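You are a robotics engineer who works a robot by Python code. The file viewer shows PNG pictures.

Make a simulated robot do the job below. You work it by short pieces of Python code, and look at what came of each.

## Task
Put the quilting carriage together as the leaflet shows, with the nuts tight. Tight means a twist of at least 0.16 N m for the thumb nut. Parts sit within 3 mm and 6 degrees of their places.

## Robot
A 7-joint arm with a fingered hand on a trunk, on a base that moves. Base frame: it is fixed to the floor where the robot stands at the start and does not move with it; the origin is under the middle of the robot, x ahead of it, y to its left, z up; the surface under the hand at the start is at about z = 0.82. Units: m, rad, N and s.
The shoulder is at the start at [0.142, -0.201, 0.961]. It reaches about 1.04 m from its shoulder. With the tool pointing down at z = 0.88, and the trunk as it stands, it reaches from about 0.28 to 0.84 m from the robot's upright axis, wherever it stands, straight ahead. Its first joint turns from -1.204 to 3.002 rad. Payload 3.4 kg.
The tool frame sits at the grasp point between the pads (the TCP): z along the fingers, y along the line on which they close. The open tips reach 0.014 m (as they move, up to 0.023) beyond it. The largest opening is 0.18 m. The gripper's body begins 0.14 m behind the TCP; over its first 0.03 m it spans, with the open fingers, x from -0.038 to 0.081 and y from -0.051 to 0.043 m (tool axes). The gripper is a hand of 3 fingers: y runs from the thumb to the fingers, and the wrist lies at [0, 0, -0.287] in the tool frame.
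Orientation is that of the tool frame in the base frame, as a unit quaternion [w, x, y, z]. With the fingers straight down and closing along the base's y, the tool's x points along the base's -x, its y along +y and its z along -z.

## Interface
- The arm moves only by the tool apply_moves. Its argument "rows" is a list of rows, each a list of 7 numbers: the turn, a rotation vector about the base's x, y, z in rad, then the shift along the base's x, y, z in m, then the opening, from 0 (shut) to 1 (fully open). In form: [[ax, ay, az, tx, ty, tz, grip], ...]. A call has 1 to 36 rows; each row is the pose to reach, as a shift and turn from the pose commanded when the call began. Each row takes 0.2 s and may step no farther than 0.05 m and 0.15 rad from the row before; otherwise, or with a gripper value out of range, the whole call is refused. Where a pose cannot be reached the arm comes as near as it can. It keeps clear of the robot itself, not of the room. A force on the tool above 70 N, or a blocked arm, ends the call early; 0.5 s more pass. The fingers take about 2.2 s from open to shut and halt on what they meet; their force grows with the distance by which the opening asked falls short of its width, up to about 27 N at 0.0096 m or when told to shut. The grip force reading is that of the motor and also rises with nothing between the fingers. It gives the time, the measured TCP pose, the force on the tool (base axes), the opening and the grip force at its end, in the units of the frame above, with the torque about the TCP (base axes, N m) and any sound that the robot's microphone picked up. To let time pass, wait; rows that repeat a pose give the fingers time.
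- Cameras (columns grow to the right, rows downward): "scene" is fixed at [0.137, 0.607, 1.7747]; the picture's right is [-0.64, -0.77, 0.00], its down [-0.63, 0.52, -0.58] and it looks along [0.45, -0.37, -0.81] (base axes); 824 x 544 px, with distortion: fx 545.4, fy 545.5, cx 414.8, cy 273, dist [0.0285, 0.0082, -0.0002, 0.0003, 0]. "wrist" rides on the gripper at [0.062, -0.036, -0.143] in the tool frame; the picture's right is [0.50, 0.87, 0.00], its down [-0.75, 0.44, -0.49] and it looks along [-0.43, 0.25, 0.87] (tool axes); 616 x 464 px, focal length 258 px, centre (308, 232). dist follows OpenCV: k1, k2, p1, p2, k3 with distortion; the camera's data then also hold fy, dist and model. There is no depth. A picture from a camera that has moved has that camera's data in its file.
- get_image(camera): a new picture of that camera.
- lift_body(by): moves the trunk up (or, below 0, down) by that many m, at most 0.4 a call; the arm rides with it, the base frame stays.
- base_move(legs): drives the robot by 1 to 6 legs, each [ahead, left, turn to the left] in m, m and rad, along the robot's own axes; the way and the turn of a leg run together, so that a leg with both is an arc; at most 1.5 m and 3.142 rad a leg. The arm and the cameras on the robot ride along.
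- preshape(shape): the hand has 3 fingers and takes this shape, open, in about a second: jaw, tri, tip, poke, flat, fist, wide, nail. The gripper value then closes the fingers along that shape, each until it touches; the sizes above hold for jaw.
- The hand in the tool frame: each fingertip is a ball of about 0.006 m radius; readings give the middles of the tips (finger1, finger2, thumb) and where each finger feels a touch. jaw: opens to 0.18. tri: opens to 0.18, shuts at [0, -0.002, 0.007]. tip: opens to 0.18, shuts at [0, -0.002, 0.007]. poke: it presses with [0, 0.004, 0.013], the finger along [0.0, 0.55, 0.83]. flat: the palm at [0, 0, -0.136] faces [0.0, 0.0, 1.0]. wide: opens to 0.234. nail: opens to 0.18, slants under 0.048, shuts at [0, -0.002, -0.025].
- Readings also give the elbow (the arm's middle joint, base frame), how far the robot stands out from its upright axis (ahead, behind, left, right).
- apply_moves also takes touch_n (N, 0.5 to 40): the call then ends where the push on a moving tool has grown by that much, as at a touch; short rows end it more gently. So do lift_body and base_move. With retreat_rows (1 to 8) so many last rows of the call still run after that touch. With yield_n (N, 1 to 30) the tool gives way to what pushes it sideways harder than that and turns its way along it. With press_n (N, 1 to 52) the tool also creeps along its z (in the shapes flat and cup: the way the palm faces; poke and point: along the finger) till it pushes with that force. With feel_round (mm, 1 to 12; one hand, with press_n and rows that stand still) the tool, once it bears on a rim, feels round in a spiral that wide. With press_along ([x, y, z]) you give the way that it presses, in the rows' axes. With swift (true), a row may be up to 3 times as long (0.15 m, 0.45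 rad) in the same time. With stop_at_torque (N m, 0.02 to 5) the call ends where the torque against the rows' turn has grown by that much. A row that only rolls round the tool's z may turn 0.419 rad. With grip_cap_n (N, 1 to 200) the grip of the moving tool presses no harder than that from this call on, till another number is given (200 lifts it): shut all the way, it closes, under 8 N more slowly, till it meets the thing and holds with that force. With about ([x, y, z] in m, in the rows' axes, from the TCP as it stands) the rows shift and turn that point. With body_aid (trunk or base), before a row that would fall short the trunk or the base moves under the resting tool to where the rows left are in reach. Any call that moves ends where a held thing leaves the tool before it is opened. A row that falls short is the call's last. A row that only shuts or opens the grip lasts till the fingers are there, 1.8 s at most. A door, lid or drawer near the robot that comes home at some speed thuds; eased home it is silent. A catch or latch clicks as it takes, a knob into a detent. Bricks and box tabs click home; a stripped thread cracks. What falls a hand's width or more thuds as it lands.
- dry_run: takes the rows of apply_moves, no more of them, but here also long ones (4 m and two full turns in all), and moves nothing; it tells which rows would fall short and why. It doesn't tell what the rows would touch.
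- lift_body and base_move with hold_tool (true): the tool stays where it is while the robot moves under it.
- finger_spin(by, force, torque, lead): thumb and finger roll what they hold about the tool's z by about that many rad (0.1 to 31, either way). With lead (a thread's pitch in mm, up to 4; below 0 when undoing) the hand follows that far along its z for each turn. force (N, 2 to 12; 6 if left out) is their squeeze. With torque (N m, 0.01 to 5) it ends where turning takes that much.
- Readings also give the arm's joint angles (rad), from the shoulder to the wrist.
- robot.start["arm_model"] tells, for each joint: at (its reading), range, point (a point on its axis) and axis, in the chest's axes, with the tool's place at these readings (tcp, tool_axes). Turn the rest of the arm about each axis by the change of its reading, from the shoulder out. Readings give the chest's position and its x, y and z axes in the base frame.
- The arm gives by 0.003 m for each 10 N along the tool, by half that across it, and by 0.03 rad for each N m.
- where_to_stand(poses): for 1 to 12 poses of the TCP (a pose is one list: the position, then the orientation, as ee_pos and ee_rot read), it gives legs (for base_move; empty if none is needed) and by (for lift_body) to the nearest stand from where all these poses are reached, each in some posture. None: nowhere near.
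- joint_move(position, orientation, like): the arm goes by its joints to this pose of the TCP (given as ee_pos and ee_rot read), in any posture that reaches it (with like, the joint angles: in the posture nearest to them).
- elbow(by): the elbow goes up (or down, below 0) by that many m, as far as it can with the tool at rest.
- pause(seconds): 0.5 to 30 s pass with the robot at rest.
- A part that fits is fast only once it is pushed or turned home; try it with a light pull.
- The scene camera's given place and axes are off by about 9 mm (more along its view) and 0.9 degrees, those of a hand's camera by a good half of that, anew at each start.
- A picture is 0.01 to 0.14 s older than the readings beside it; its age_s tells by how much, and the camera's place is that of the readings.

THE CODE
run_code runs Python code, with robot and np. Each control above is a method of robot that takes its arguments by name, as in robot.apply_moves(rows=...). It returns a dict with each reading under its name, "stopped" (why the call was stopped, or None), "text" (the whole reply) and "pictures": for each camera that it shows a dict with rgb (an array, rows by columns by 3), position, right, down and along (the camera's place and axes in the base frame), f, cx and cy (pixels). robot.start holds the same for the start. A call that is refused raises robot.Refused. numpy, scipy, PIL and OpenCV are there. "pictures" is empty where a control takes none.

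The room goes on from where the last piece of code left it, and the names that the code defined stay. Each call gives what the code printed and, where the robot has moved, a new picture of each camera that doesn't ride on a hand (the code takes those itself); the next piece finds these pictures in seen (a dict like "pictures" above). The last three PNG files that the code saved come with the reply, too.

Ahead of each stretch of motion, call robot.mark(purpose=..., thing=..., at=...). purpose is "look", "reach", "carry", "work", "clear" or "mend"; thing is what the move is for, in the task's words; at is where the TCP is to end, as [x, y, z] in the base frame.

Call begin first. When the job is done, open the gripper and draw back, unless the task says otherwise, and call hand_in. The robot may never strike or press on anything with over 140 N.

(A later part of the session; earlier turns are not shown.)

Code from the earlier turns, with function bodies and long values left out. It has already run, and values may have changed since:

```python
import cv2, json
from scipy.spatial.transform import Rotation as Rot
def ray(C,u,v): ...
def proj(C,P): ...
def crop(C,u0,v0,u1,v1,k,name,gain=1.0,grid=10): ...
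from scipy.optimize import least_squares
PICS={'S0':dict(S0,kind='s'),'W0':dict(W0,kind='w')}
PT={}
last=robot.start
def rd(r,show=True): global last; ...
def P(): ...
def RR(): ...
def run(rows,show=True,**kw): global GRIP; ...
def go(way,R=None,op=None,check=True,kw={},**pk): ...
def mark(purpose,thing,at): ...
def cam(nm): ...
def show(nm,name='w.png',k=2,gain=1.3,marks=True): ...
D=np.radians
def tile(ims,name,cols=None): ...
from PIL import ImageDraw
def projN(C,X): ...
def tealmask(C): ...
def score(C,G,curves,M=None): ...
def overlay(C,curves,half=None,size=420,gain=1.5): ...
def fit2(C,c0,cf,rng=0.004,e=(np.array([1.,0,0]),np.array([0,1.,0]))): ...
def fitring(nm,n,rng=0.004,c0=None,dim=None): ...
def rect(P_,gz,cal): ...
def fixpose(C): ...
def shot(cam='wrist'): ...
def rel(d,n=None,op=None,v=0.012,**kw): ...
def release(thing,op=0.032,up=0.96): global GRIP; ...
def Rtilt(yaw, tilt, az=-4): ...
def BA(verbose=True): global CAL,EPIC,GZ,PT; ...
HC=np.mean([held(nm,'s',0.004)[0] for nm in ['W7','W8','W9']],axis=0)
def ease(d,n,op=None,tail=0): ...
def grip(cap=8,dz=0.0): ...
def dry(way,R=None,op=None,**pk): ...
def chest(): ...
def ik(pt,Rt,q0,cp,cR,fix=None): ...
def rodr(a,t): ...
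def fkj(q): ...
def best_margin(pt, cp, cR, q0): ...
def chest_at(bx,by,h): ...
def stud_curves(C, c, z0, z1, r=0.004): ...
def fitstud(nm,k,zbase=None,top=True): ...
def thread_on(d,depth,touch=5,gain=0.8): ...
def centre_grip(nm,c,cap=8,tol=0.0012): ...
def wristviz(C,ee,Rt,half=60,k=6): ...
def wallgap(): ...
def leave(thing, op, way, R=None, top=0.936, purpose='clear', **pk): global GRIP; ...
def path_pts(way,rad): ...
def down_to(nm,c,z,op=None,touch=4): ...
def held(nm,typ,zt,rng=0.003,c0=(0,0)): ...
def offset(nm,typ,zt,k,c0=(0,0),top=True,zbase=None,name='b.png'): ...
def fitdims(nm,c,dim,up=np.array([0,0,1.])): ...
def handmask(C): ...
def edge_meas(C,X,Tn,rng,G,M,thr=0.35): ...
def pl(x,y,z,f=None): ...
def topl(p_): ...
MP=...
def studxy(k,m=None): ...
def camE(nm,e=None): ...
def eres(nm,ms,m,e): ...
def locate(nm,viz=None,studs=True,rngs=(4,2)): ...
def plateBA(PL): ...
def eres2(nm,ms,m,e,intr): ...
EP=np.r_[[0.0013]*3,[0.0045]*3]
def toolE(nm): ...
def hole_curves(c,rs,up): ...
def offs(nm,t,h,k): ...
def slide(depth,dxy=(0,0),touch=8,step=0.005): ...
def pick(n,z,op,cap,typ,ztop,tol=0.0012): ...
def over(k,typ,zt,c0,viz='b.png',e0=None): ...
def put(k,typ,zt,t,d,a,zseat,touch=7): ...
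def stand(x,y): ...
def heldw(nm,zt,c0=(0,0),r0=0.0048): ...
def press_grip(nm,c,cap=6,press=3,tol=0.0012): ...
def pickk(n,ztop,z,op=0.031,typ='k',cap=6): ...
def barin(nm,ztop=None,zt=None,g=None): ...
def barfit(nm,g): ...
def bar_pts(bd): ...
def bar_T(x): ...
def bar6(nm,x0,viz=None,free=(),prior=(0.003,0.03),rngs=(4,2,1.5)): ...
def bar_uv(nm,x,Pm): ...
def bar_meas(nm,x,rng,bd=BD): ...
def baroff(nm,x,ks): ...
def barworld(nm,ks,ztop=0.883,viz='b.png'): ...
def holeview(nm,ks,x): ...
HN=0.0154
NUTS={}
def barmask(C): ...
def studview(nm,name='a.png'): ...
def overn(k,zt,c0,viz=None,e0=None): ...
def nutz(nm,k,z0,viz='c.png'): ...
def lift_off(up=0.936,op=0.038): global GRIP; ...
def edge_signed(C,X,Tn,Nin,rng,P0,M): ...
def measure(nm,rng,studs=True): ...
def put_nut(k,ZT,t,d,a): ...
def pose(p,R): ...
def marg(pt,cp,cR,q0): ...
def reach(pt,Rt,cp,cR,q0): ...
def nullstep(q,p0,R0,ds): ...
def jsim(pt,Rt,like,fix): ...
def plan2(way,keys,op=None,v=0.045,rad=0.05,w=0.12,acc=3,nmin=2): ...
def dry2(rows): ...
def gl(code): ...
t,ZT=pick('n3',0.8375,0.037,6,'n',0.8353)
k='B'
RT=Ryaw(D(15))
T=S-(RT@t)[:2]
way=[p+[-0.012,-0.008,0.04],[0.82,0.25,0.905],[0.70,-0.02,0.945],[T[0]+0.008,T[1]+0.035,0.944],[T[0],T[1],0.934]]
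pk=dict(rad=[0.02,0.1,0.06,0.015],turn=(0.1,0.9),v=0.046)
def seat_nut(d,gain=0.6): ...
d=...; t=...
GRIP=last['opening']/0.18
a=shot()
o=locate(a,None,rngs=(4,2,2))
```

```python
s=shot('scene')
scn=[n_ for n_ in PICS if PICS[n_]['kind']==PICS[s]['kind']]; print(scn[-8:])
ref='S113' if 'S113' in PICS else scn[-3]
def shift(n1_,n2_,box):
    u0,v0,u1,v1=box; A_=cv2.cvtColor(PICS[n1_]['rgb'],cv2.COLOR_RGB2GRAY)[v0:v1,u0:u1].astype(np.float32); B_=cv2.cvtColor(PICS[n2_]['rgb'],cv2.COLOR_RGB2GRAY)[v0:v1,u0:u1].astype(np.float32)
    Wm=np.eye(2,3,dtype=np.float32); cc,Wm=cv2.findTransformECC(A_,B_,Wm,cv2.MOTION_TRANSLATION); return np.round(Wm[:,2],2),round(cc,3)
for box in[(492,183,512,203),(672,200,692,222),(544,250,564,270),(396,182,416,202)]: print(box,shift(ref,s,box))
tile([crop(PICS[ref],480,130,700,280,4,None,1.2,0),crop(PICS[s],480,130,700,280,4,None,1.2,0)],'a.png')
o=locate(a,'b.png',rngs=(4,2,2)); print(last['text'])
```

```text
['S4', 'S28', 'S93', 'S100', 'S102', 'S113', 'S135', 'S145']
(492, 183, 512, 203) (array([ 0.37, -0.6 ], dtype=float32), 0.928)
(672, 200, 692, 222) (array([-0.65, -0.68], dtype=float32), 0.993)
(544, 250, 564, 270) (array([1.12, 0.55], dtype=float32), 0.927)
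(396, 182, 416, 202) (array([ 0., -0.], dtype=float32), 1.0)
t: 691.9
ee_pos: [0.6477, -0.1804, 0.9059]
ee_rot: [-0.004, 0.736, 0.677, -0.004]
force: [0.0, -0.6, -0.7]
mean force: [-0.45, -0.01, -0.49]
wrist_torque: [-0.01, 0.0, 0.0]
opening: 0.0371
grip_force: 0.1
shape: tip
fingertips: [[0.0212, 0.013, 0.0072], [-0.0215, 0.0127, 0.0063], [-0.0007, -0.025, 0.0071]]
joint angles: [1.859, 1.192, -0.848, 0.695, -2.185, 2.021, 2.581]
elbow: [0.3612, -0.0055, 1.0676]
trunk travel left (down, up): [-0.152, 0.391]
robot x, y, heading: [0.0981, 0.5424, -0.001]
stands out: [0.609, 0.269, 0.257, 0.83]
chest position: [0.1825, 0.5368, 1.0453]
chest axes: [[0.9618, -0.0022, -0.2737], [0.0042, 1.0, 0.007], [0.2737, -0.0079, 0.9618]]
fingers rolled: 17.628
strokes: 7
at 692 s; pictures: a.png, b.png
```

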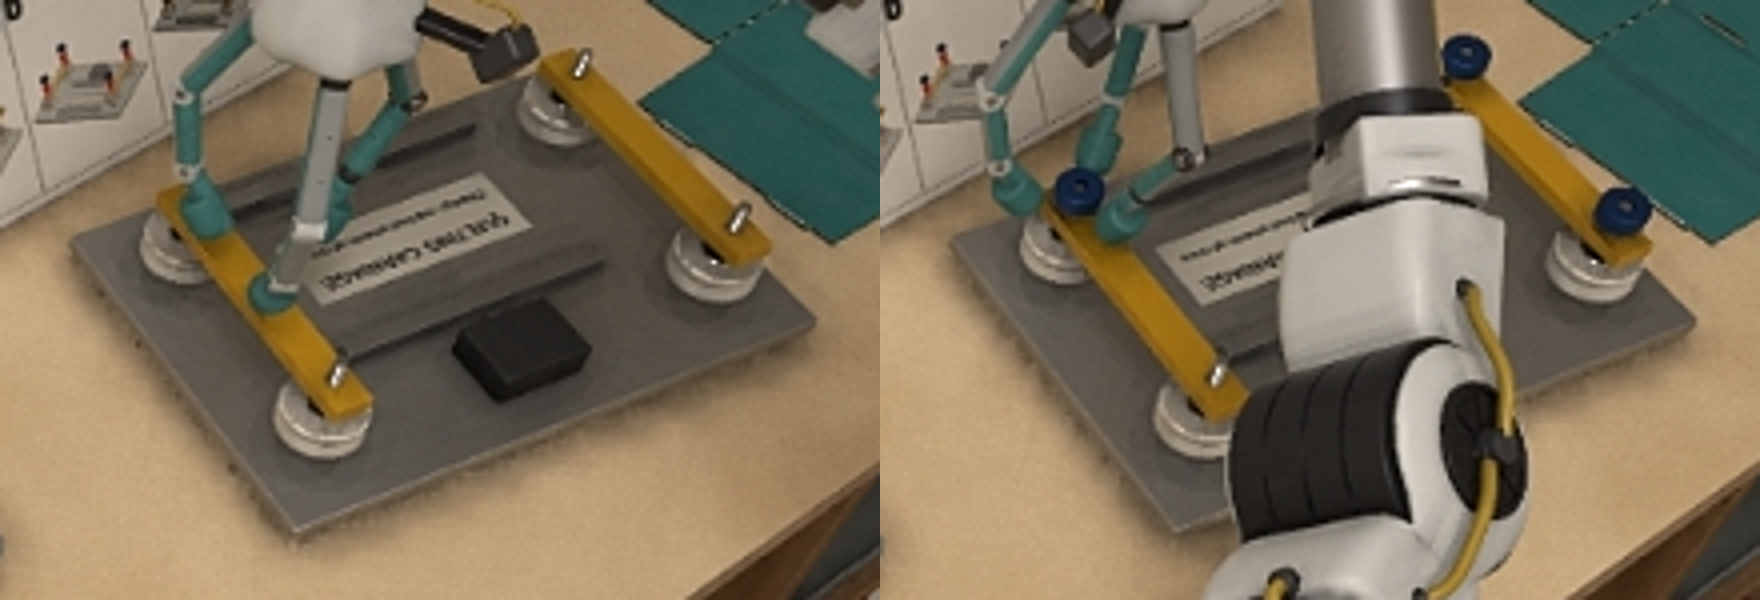

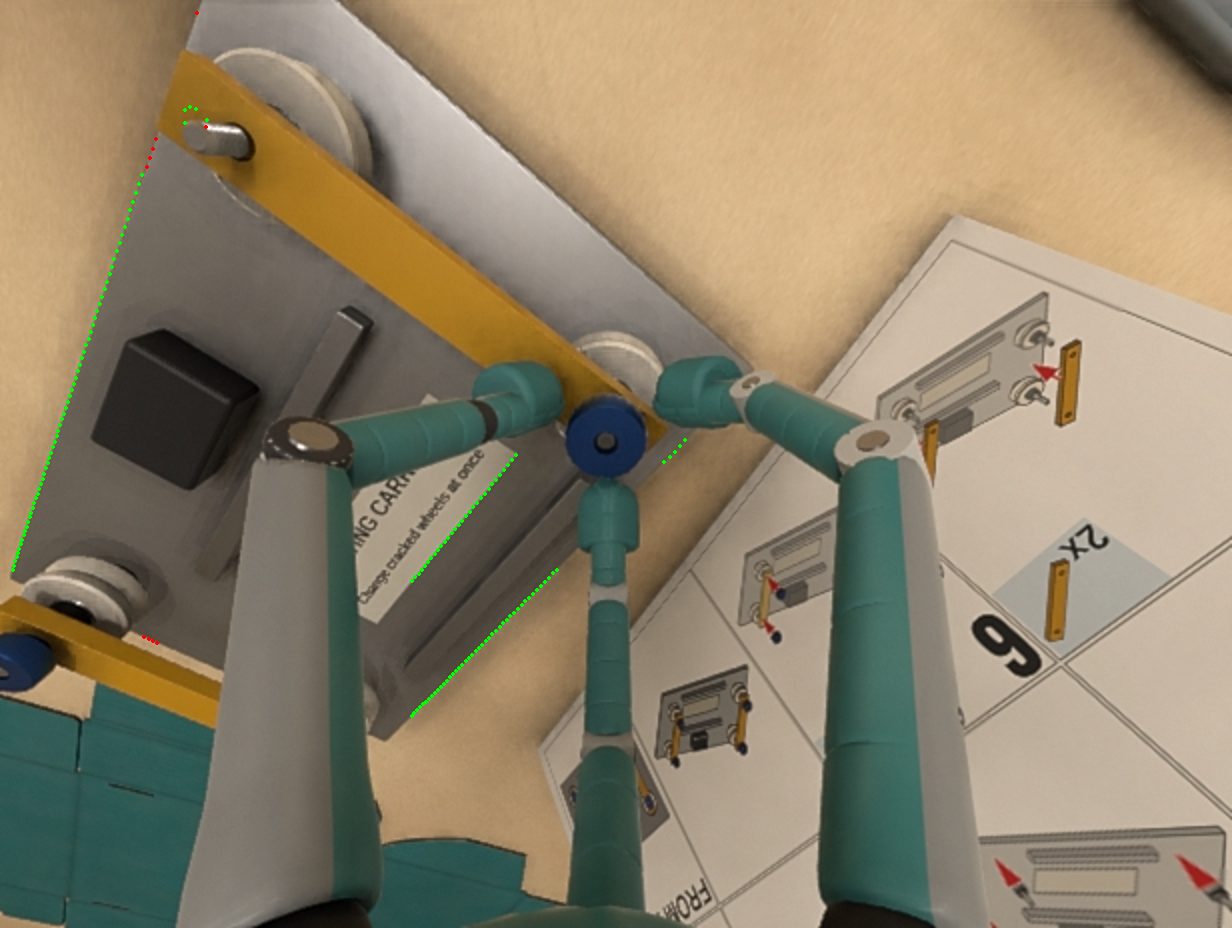

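```python
rd(robot.elbow(by=0.06)); print(last['elbow'])
r=rd(robot.finger_spin(by=16,torque=0.24,lead=0.5)); GRIP=last['opening']/0.18; print(last['elbow'])
a=shot(); PICS[a]['hold']=28; show(a,'w.png',marks=False); crop(PICS[a],274,190,334,250,12,'c.png',1.8,5)
```

```text
t 694.0 p [0.6478, -0.1804, 0.906] yaw -94.8 z [-0.011 -0.002 -1.   ] F [0.0, 0.5, 0.4] T [-0.01, -0.01, -0.01] open 0.0373 gf 0.0 stop None
   tips [[0.0212, 0.013, 0.0072], [-0.0215, 0.0127, 0.0063], [-0.0007, -0.025, 0.0071]] q [2.325, 1.206, -1.888, 0.651, -1.597, 1.801, 2.634]
[0.3398, -0.0072, 1.1233]
t 739.5 p [0.6457, -0.1805, 0.902] yaw -7.8 z [-0.024  0.002 -1.   ] F [0.5, -0.8, 0.1] T [-0.01, 0.0, 0.0] open 0.0382 gf 0.0 stop the twist at the wrist rose to the torque asked for
   tips [[0.0214, 0.0123, 0.0068], [-0.0215, 0.0127, 0.0063], [0.0002, -0.0239, 0.0076]] q [2.025, 1.213, -1.297, 0.658, -1.92, 1.915, 1.096]
   > mean force: [-0.81, 0.14, -0.39]
   > fingers rolled: 8.36
   > strokes: 5
   > stopped: the twist at the wrist rose to the torque asked for
[0.3483, -0.0092, 1.0924]
at 739 s; pictures: scene, w.png, c.png
```

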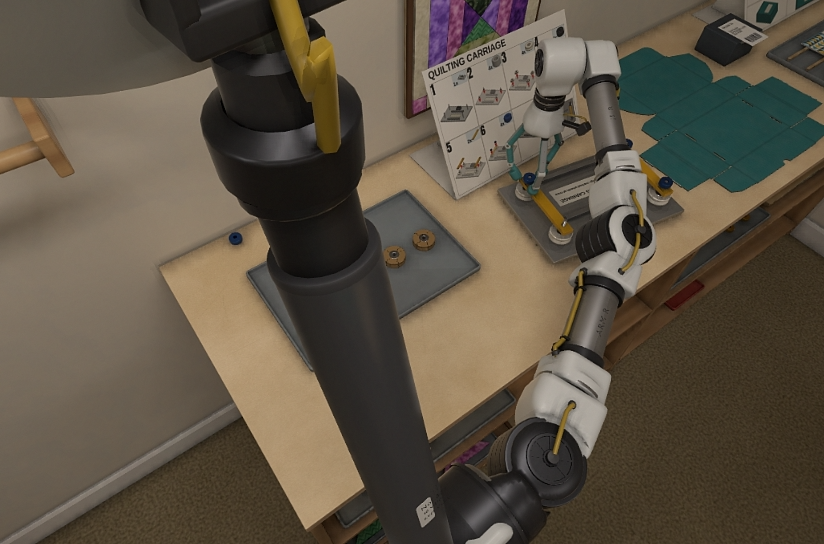

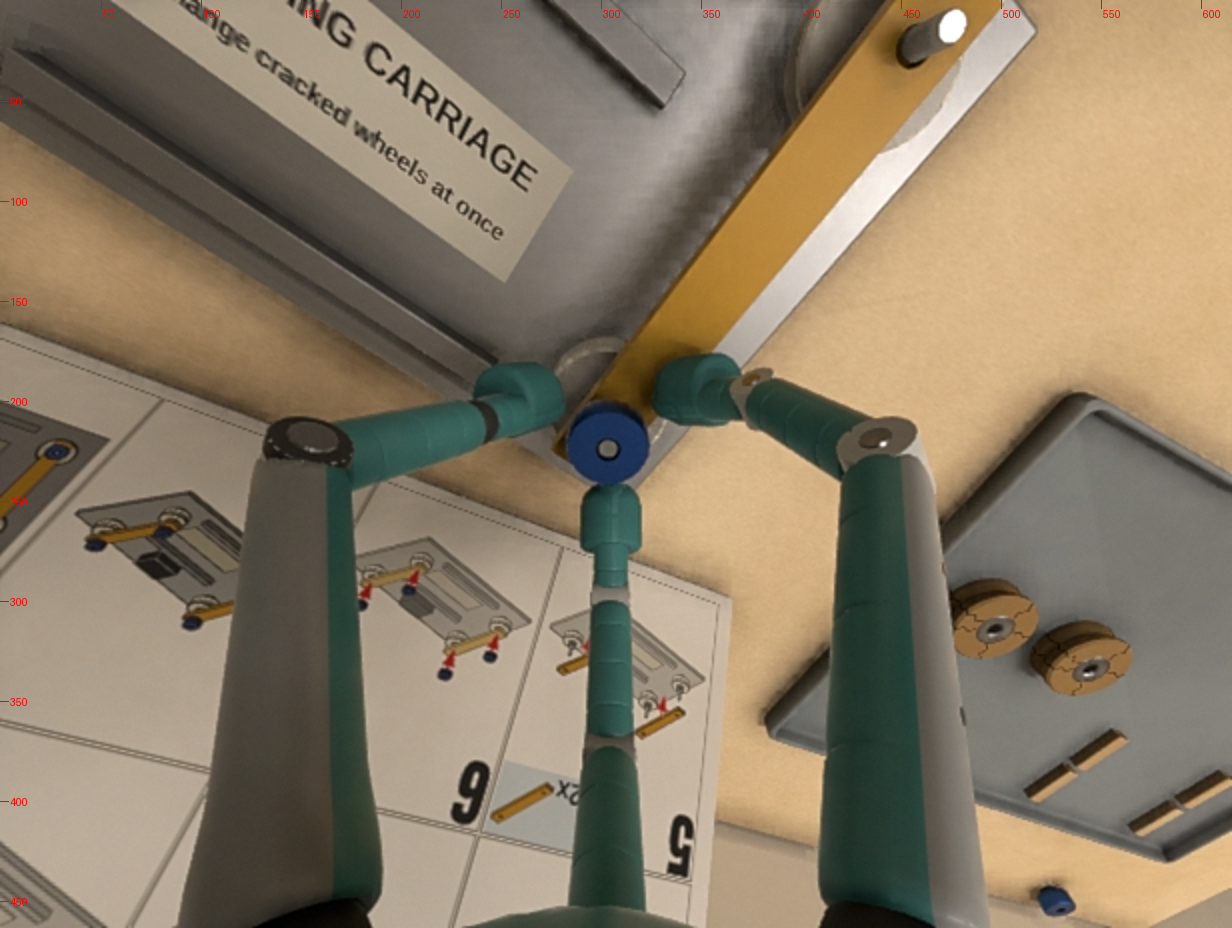

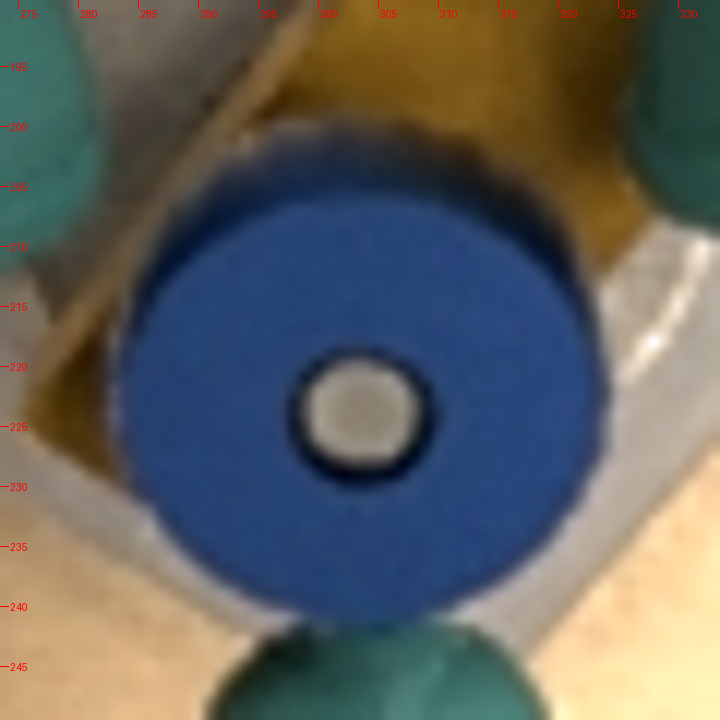

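```python
NUTS['B']=0.9027
lift_off(0.934,0.038)
a=shot()
def replate(nm,viz=None):
    m0=dict(MP)
    for rng in(8,4,2,2):
        ms=measure(nm,rng)
        def f_(z): return np.r_[eres(nm,ms,{**MP,'cx':z[6],'cy':z[7],'th':z[8]},z[:6])/0.5,z[:6]/EP,(z[6]-m0['cx'])/0.006,(z[7]-m0['cy'])/0.006,(z[8]-m0['th'])/0.03]
        s_=least_squares(f_,np.r_[PICS[nm].get('e',np.zeros(6)),MP['cx'],MP['cy'],MP['th']],loss='soft_l1',x_scale=0.001)
        PICS[nm]['e']=s_.x[:6]; MP.update(cx=s_.x[6],cy=s_.x[7],th=s_.x[8])
    print('plate moved mm',round((MP['cx']-m0['cx'])*1000,1),round((MP['cy']-m0['cy'])*1000,1),'deg',round(np.degrees(MP['th']-m0['th']),2)); return locate(nm,viz,rngs=(2,))
MP_old=dict(MP); print(replate(a,'b.png')); studview(a); print({k_:studxy(k_) for k_ in 'ABCD'})
Cc=cam(a); ee,Rt=PICS[a]['ee'],PICS[a]['R']; o_=Rt.T@(Cc['position']-ee)
for uv in[(236,198),(243,207),(154,219),(131,222),(126,235),(110,350),(93,460),(176,222)]:
    r_=Rt.T@ray(Cc,*uv); print(uv,np.round(o_+r_*(-o_[0]/r_[0]),3))
```

```text
t 740.5 p [0.646, -0.1804, 0.9352] yaw -7.8 z [-0.02   0.001 -1.   ] F [0.7, 0.0, 0.0] T [0.03, 0.05, -0.03] open 0.0399 gf 0.1 stop None
   tips [[0.0216, 0.0133, 0.0067], [-0.0225, 0.0125, 0.0068], [0.0002, -0.0252, 0.0073]] q [2.11, 1.173, -1.3, 0.597, -1.983, 1.965, 1.058]
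   > joints allow a turn about the tool's z of: [1.92, -4.014]
plate moved mm 0.5 -0.7 deg -0.1
(array([ 0.    , -0.0001,  0.0001,  0.0011,  0.0035,  0.0015]), 227, 0.11940265402907868, {'ef': 55, 'en': 5, 'el': 63, 'l0': 24, 'l1': 40, 'l2': 16})
{'A': array([ 0.5126, -0.1441]), 'B': array([ 0.6479, -0.1795]), 'C': array([ 0.5797, -0.4405]), 'D': array([ 0.4444, -0.4052])}
(236, 198) [ 0.    -0.045 -0.014]
(243, 207) [ 0.    -0.039 -0.02 ]
(154, 219) [ 0.    -0.067 -0.064]
(131, 222) [ 0.    -0.072 -0.071]
(126, 235) [ 0.    -0.069 -0.078]
(110, 350) [ 0.    -0.051 -0.116]
(93, 460) [ 0.    -0.042 -0.135]
(176, 222) [ 0.   -0.06 -0.06]
at 740 s; pictures: scene, b.png, a.png
```

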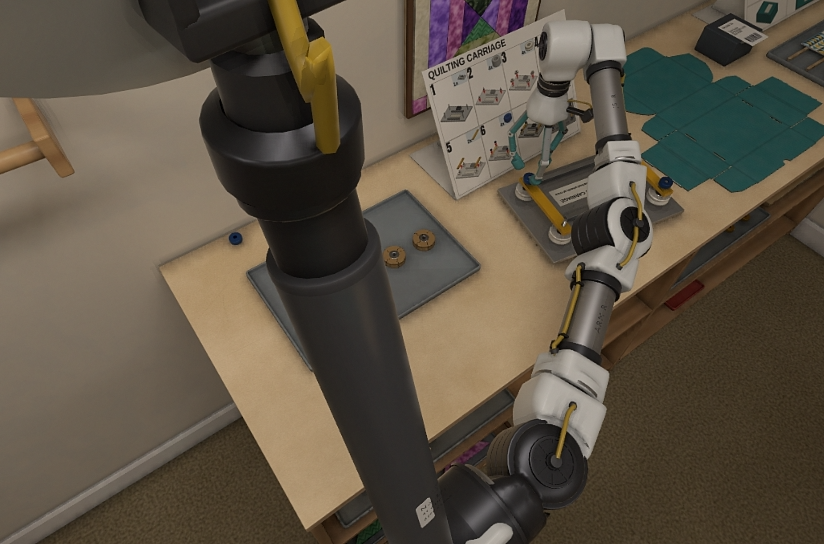

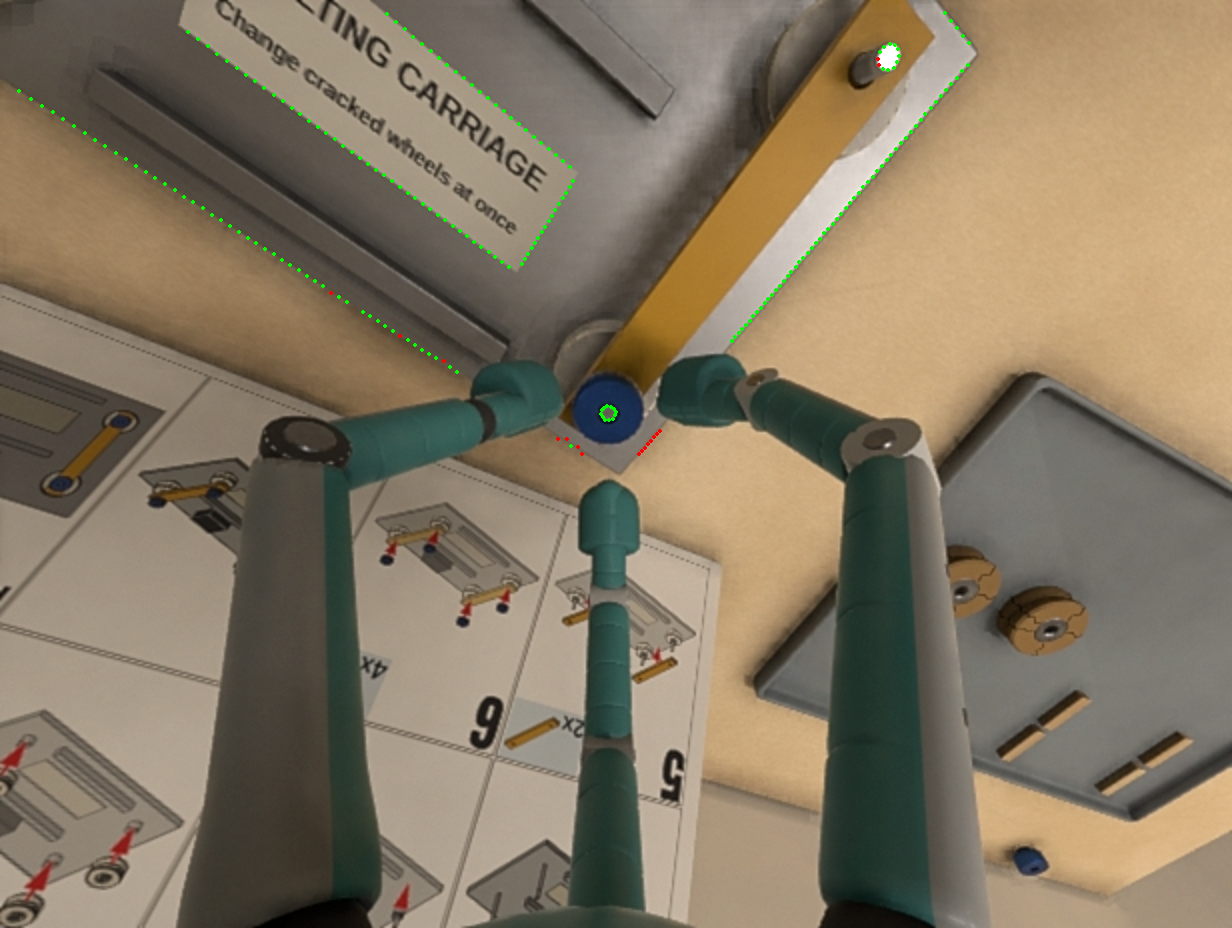

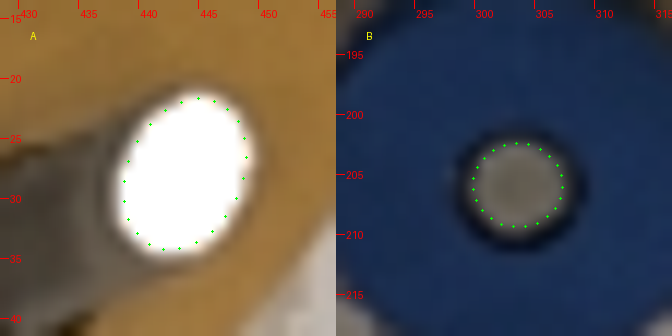

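```python
Rw=Rtilt(25.5,12,-4.5); PT['n2']=np.array([0.969,0.4045,0.8353]); n2=PT['n2']
hv=np.array([n2[0]-0.020,n2[1],0.868])
way=[[0.68,-0.06,0.945],[0.80,0.20,0.905],[hv[0]-0.04,hv[1]-0.04,0.882],hv]
pk=dict(rad=[0.05,0.1,0.04],turn=(0.05,0.75),v=0.046)
print(dry(way,Rw,0.035,**pk))
mark('reach','thumb nut',[n2[0],n2[1],0.839])
go(way,Rw,0.035,**pk); print(last['elbow'],wallgap())
a=shot(); show(a,'w.png',marks=False)
c,uv,I=fitring(a,'n2',0.005); I.save('a.png')
```

```text
(17, 'every row is in reach')
t 744.5 p [0.949, 0.4049, 0.8674] yaw 26.2 z [ 0.208 -0.016 -0.978] F [-0.6, 0.0, 0.9] T [0.0, 0.01, 0.0] open 0.0348 gf 0.1 stop None
   tips [[0.0209, 0.0124, 0.0068], [-0.0212, 0.0122, 0.0085], [0.0005, -0.0245, 0.0072]] q [1.899, 0.286, -1.311, 0.651, -1.847, 1.6, 1.459]
   > joints allow a turn about the tool's z of: [1.571, -4.363]
[0.5662, 0.2595, 1.0889] ([0.0926, 0.0374], array([-0.32,  0.94, -0.09]))
W148 n2 [0.9689 0.4041 0.8353] d [-0.1 -0.4] px [291.7 209.8]
at 744 s; pictures: scene, w.png, a.png
```

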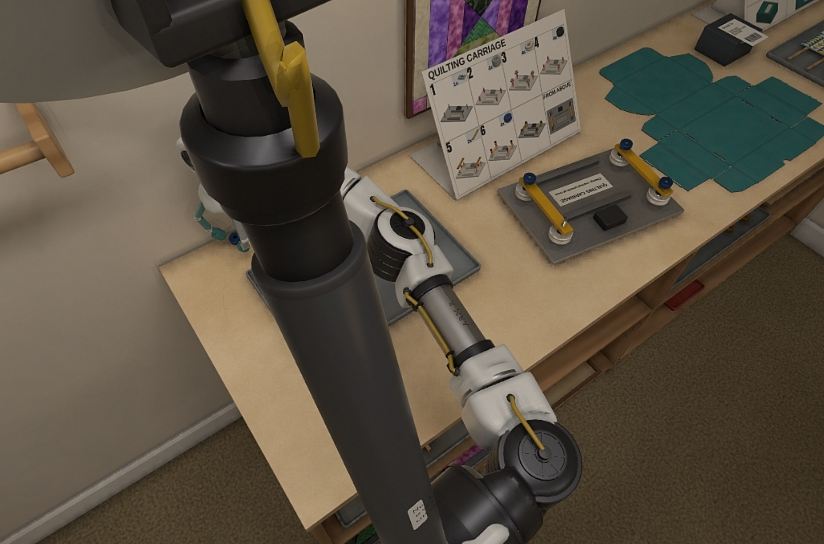

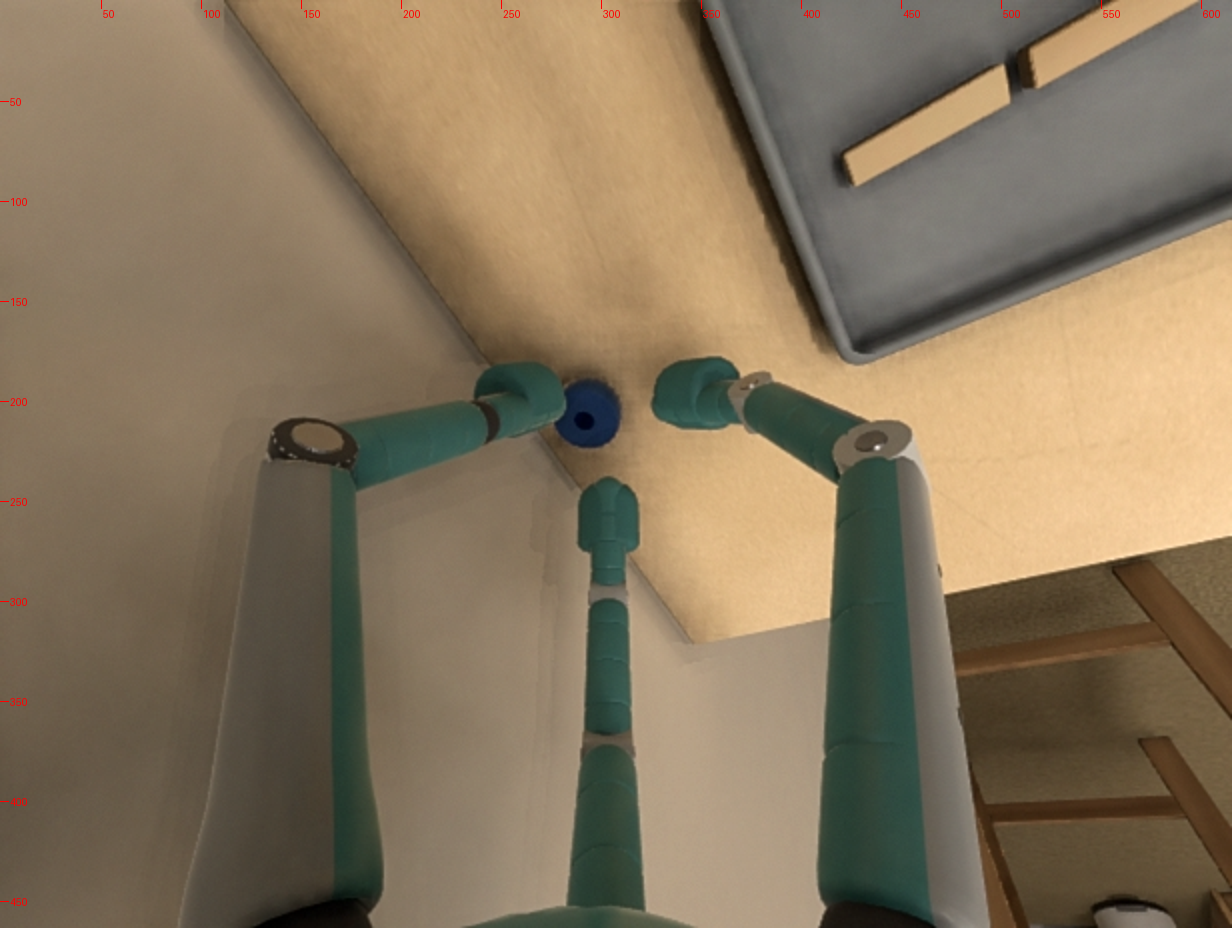

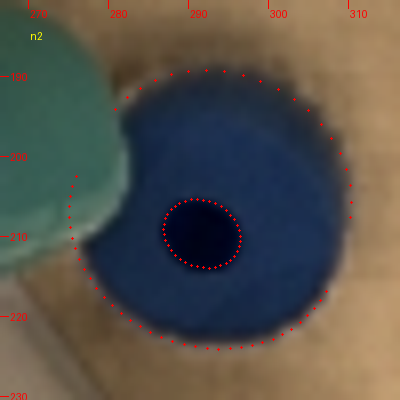

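```python
C=PICS[a]; d=np.array([c[0],c[1],0])-(C['ee']+C['R']@HC); d[2]=0.8388-(C['ee'][2]+C['ee_read'][2])/2; d[:2]*=0.95; print(d)
rows=[[0,0,0,float(d[0]*fx),float(d[1]*fx),float(d[2]*fz),GRIP] for fx,fz in[(0.4,0.1),(0.8,0.25),(1,0.45),(1,0.7),(1,0.9),(1,1)]]
run(rows,touch_n=3); print(wallgap())
b=shot(); show(b,'w.png',marks=False); c2,uv,I2=fitring(b,'n2',c0=c); I2.save('a.png')
C=PICS[b]; hc=C['ee']+C['R']@HC; print('tips centre',hc,'off',np.round((c2-hc)*1000,1),[np.round(C['ee']+C['R']@np.array(f_),4) for f_ in last['fingertips']])
```

```text
[ 0.0172 -0.0007 -0.0289]
t 747.4 p [0.9668, 0.4048, 0.8391] yaw 26.2 z [ 0.208 -0.016 -0.978] F [-0.1, -0.1, 1.2] T [0.02, 0.02, 0.01] open 0.0351 gf 0.0 stop None
   tips [[0.0193, 0.0128, 0.0071], [-0.0212, 0.0122, 0.0085], [0.0005, -0.0245, 0.0072]] q [1.871, 0.23, -1.314, 0.525, -1.857, 1.539, 1.395]
   > touch: [[0.0195, 0.0123, 0.0141], -, -]
   > joints allow a turn about the tool's z of: [1.571, -4.363]
([0.0715, 0.0245], array([-0.26,  0.96, -0.07]))
W149 n2 [0.9693 0.4031 0.8353] d [ 0.3 -1. ] px [300.5 219.9]
tips centre [0.9683 0.4048 0.8314] off [ 1.  -1.6  3.9] [array([0.9456, 0.4069, 0.8264]), array([0.982 , 0.4239, 0.8324]), array([0.9779, 0.3814, 0.8336])]
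at 747 s; pictures: scene, w.png, a.png
```

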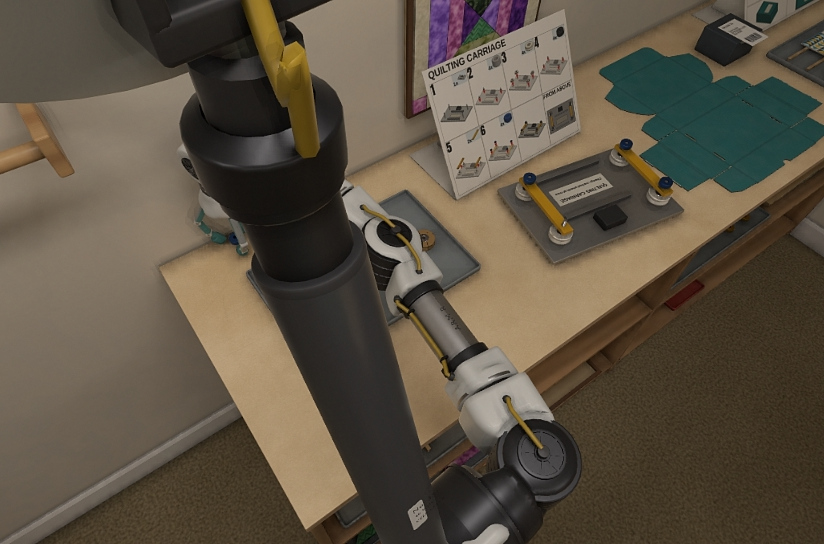

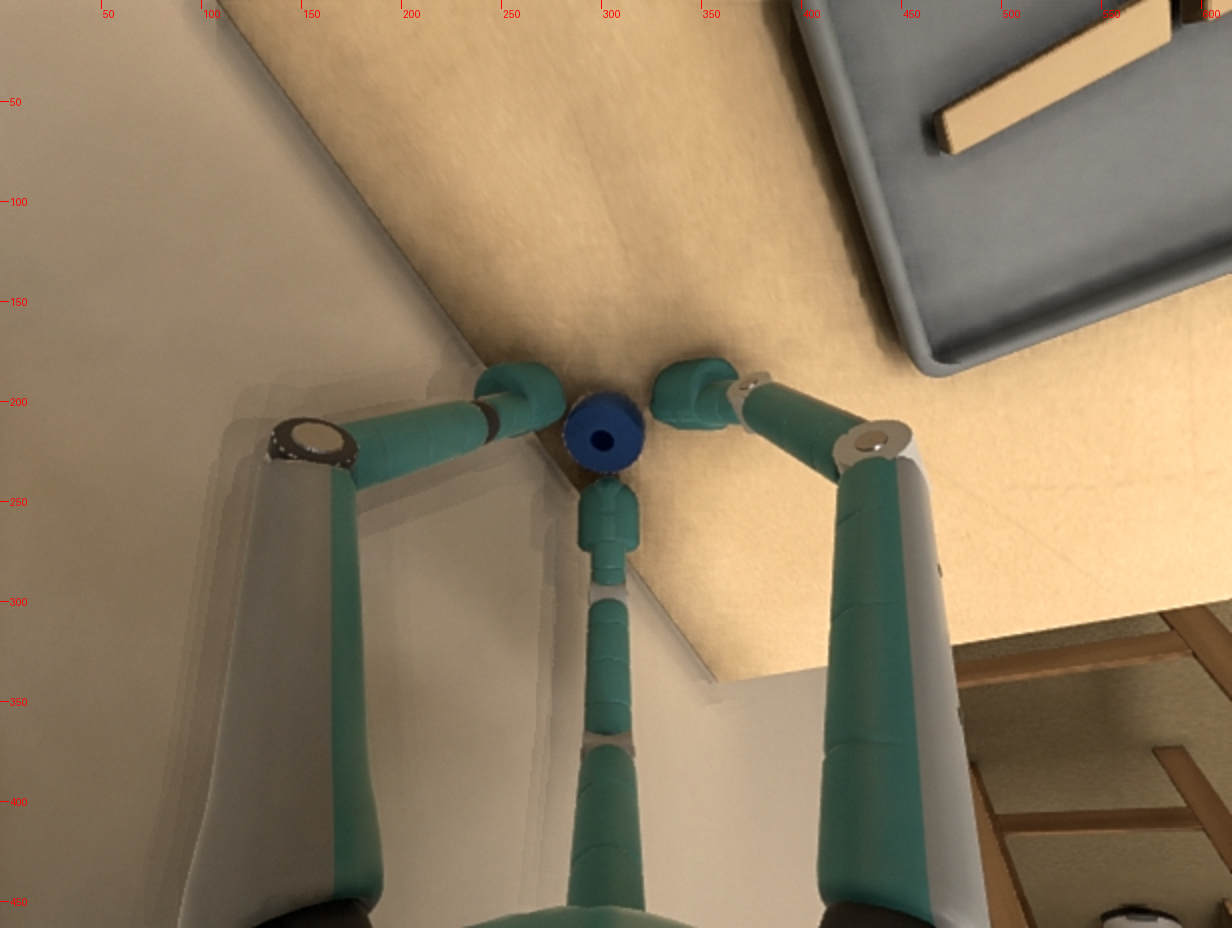

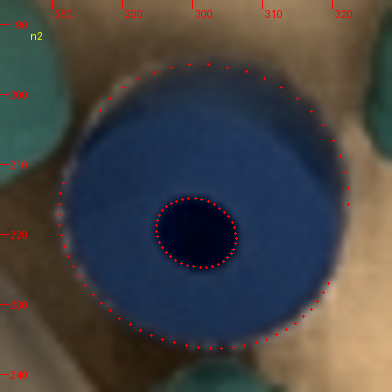

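```python
run([[0,0,0,0.0006,-0.001,0,GRIP],[0,0,0,0.0006,-0.001,0,0.0]],grip_cap_n=6)
b2=shot(); c3,uv,I3=fitring(b2,'n2',c0=c2); C=PICS[b2]; t=C['R'].T@(c3-C['ee']); UP0=C['R'].T@np.array([0,0,1.]); print('in tool',t,UP0)
assert 0.019<last['opening']<0.03
mark('carry','thumb nut',[*studxy('A'),0.91])
run([[0,0,0,float(-0.5*z),0,z,GRIP] for z in(0.003,0.009,0.016)])
b3=shot()
def nutdraw(nm,t_,up_,k_=12):
    C=cam(nm); ee,Rt=PICS[nm]['ee'],PICS[nm]['R']; c_=ee+Rt@t_; u_=Rt@up_; u0,v0=int(proj(C,c_)[0])-28,int(proj(C,c_)[1])-30
    I=crop(PICS[nm],u0,v0,u0+56,v0+56,k_,None,2.0,5); dd=ImageDraw.Draw(I)
    for cc,rr,col in[(c_,0.0139,(255,0,0)),(c_,0.004,(255,0,0)),(c_-u_*0.009,0.0139,(255,255,0)),(c_-u_*HN,0.004,(0,255,0))]:
        for q_ in projN(C,hole_curves(cc,(rr,),u_)[0]):
            x_,y_=(q_-[u0,v0]+0.5)*k_; dd.ellipse([x_-1,y_-1,x_+1,y_+1],fill=col)
    return I
tile([nutdraw(b2,t,UP0),nutdraw(b3,t,UP0)],'a.png')
```

```text
t 748.7 p [0.9678, 0.4041, 0.8377] yaw 26.2 z [ 0.208 -0.016 -0.978] F [-0.5, -0.8, 1.2] T [-0.02, 0.02, 0.03] open 0.0261 gf 4.1 stop None
   tips [[0.0172, 0.0099, 0.0075], [-0.0153, 0.0094, 0.0073], [-0.0001, -0.0179, 0.0068]] q [1.871, 0.234, -1.314, 0.527, -1.857, 1.539, 1.395]
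   > touch: [[0.0122, 0.0082, 0.0081], [-0.0122, 0.0084, 0.0072], [0.0, -0.0132, 0.0057]]
   > joints allow a turn about the tool's z of: [1.571, -4.363]
W150 n2 [0.9687 0.4044 0.8353] d [-0.6  1.3] px [303.3 221.9]
in tool [-0.0017  0.0009  0.0028] [-0.1804 -0.1052 -0.978 ]
t 749.9 p [0.9592, 0.4031, 0.8551] yaw 26.1 z [ 0.208 -0.018 -0.978] F [0.0, 0.1, 0.2] T [0.02, 0.02, 0.0] open 0.0255 gf 6.6 stop None
   tips [[0.0172, 0.0099, 0.0075], [-0.0161, 0.01, 0.0073], [-0.0001, -0.0179, 0.0068]] q [1.887, 0.262, -1.314, 0.588, -1.852, 1.569, 1.424]
   > touch: [[0.0126, 0.0082, 0.0083], [-0.0118, 0.0089, 0.0069], [0.0003, -0.0132, 0.0054]]
   > joints allow a turn about the tool's z of: [1.571, -4.363]
at 750 s; pictures: scene, a.png
```

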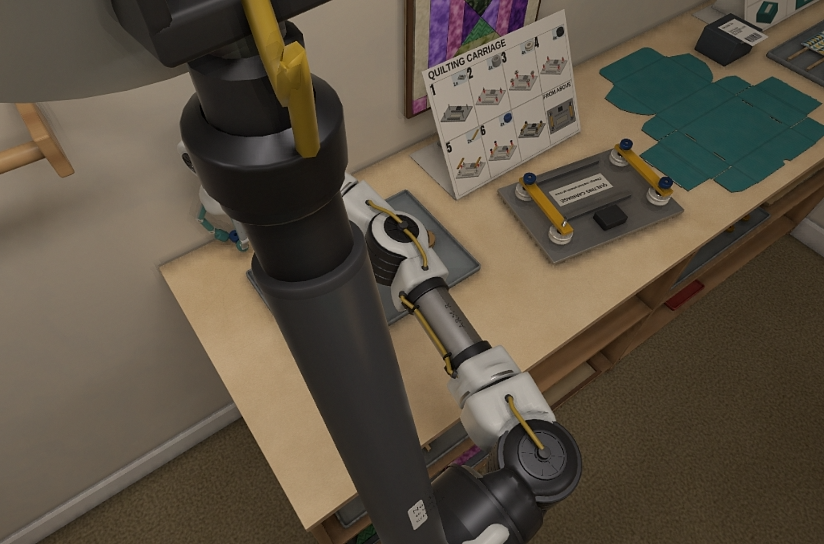

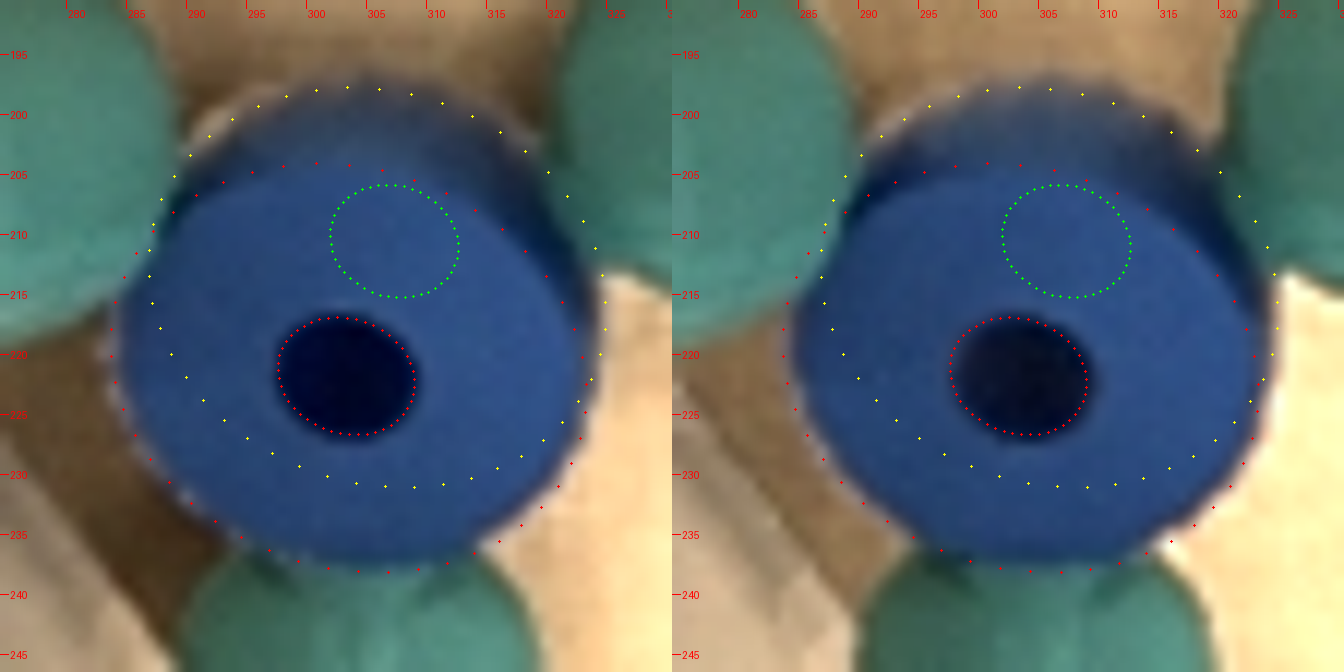

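```python
UPT=UP0.copy(); ZT=float(t[2]); k='A'
RT=Rot.from_rotvec([0,0,D(-22)]).as_matrix()@Rw; S=studxy(k); T=S-(RT@t)[:2]
p=P(); way=[p+[-0.04,-0.01,0.025],[0.72,0.20,0.90],[0.56,-0.02,0.945],[T[0]+0.008,T[1]+0.03,0.944],[T[0],T[1],0.938]]
pk=dict(rad=[0.02,0.1,0.06,0.015],turn=(0.2,0.9),v=0.046)
print(dry(way,RT,**pk))
mark('carry','thumb nut',[T[0],T[1],0.91])
go(way,RT,**pk); print(last['elbow'])
rd(robot.lift_body(by=0.09,hold_tool=True)); print(last['chest position'],last['elbow'])
a,t,d=overn(k,ZT,t,viz='b.png'); nutdraw(a,t,UPT).save('c.png')
```

```text
(18, 'every row is in reach')
t 754.7 p [0.5098, -0.1441, 0.9355] yaw 4.3 z [ 0.182 -0.093 -0.979] F [0.0, -0.2, 0.0] T [0.01, 0.01, 0.02] open 0.0257 gf 5.7 stop None
   tips [[0.016, 0.0103, 0.0072], [-0.0161, 0.0093, 0.0074], [-0.0001, -0.0179, 0.0068]] q [1.843, 1.768, -1.096, 1.466, -1.67, 1.845, 1.168]
   > touch: [[0.013, 0.0078, 0.0071], [-0.0121, 0.0081, 0.0067], [0.0001, -0.0138, 0.0061]]
   > joints allow a turn about the tool's z of: [1.745, -4.014]
[0.1393, -0.0399, 1.0608]
t 756.7 p [0.509, -0.1451, 0.9358] yaw 4.3 z [ 0.186 -0.087 -0.979] F [-0.2, -0.4, 0.2] T [0.0, 0.02, -0.01] open 0.0268 gf 5.9 stop None
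   tips [[0.016, 0.0103, 0.0072], [-0.0163, 0.0102, 0.007], [-0.0001, -0.0179, 0.0068]] q [1.738, 1.754, -1.381, 1.464, -1.641, 1.592, 1.203]
   > touch: [[0.0123, 0.0076, 0.0068], [-0.0121, 0.0076, 0.0072], [-0.0006, -0.0144, 0.0068]]
[0.1381, 0.5356, 1.1411] [0.1119, -0.0415, 1.1469]
[  1.7  -0.8   0.8  -1.2 -11.   -0.3] (194, 0.13221703480734717, {'ef': 44, 'el': 26, 'l0': 40, 'l1': 40, 'l2': 16, 'l3': 16})
W152 held top centre, tool [-1.86  0.95  2.81] px [303.4 222.2]
W152 stud A offset mm [  0.7   -0.96 -14.09] tool z [ 0.191  -0.0948 -0.977 ]
at 757 s; pictures: scene, b.png, a.png, c.png
```

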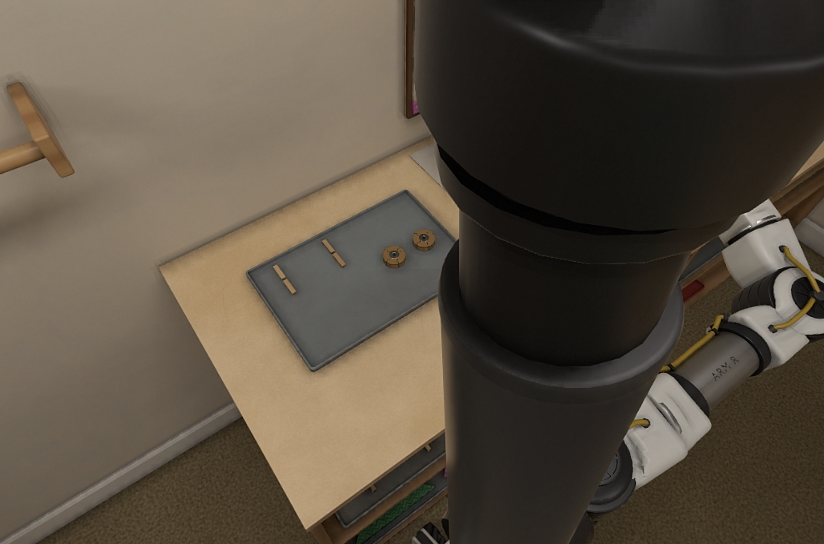

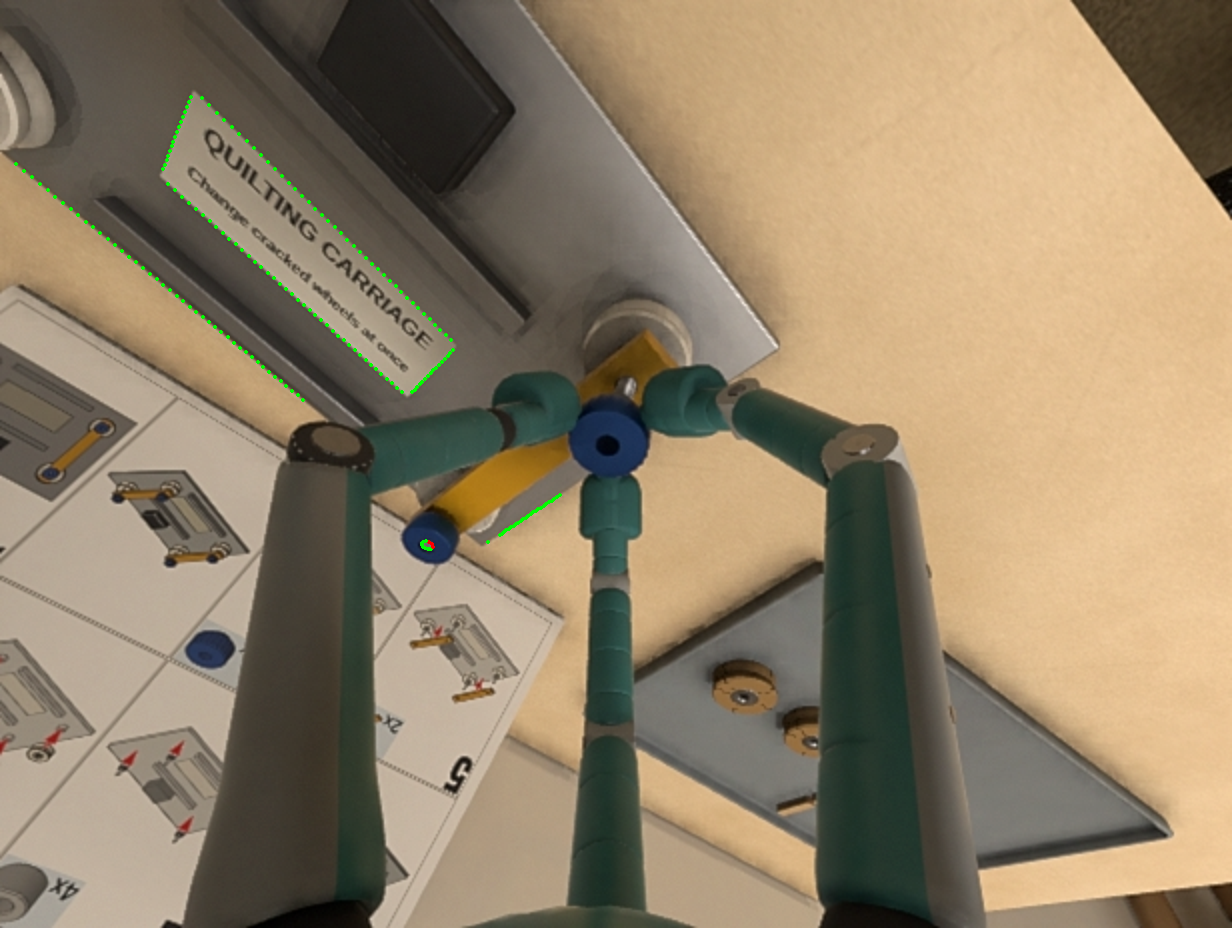

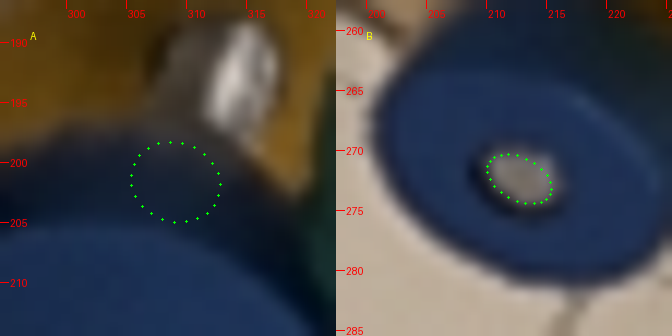

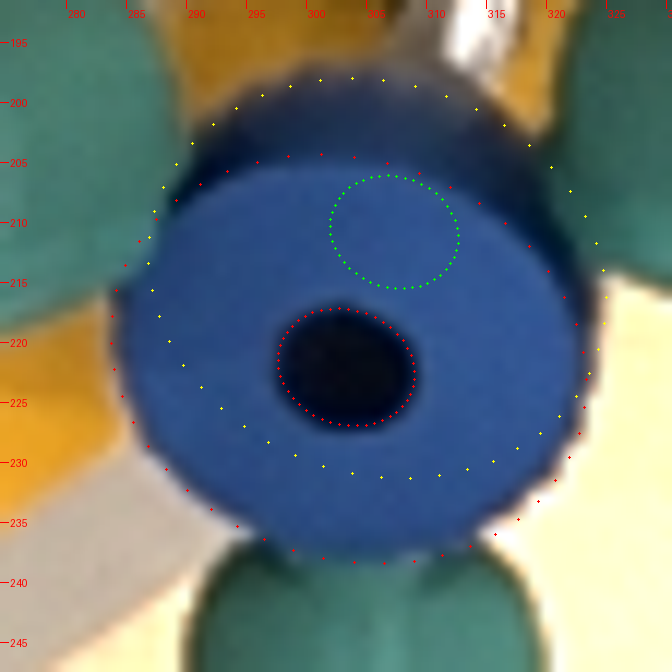

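```python
def footview(nm,k,name='a.png'):
    Ce=camE(nm); S=studxy(k); u=proj(Ce,np.r_[S,0.885]); u0,v0=int(u[0])-32,int(u[1])-42; K=12
    I=crop(PICS[nm],u0,v0,u0+76,v0+60,K,None,1.5,5); dd=ImageDraw.Draw(I)
    o_={'A':'B','B':'A','C':'D','D':'C'}[k]; v=S-studxy(o_); v/=np.linalg.norm(v); w=np.array([-v[1],v[0]])
    pts=[(hole_curves(np.r_[S,0.8853],(0.00375,),np.array([0,0,1.]))[0],(0,255,0))]
    pts.append((np.array([[*(S+v*0.02+w*s_),0.8853] for s_ in np.linspace(-0.012,0.012,13)]+[[*(S+v*s_+w*j),0.8853] for s_ in np.linspace(-0.02,0.02,15) for j in(-0.012,0.012)]),(255,0,0)))
    for X,col in pts:
        for q_ in projN(Ce,X):
            x_,y_=(q_-[u0,v0]+0.5)*K; dd.ellipse([x_-1.2,y_-1.2,x_+1.2,y_+1.2],fill=col)
    I.save(name)
footview(a,'A'); e0=PICS[a]['e'].copy()
USEB=True; o=locate(a,None,rngs=(3,2,2)); print(np.round(o[0]*1000,1),o[1:]); offs(a,t,HN,'A'); footview(a,'A','b.png'); USEB=False; e1=PICS[a]['e'].copy(); PICS[a]['e']=e0
footview('W146' if 'W146' in PICS and PICS['W146']['kind']=='w' and 'e' in PICS['W146'] else 'W147','A','c.png')
```

```text
[  1.4  -0.2   1.6   0.3 -11.5   0.6] (235, 0.24694871197242219, {'ef': 44, 'en': 42, 'el': 25, 'l0': 40, 'l1': 40, 'l2': 16, 'l3': 16})
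W152 stud A offset mm [ -0.11  -0.92 -13.67] tool z [ 0.1898 -0.0956 -0.9772]
at 757 s; pictures: a.png, b.png, c.png
```

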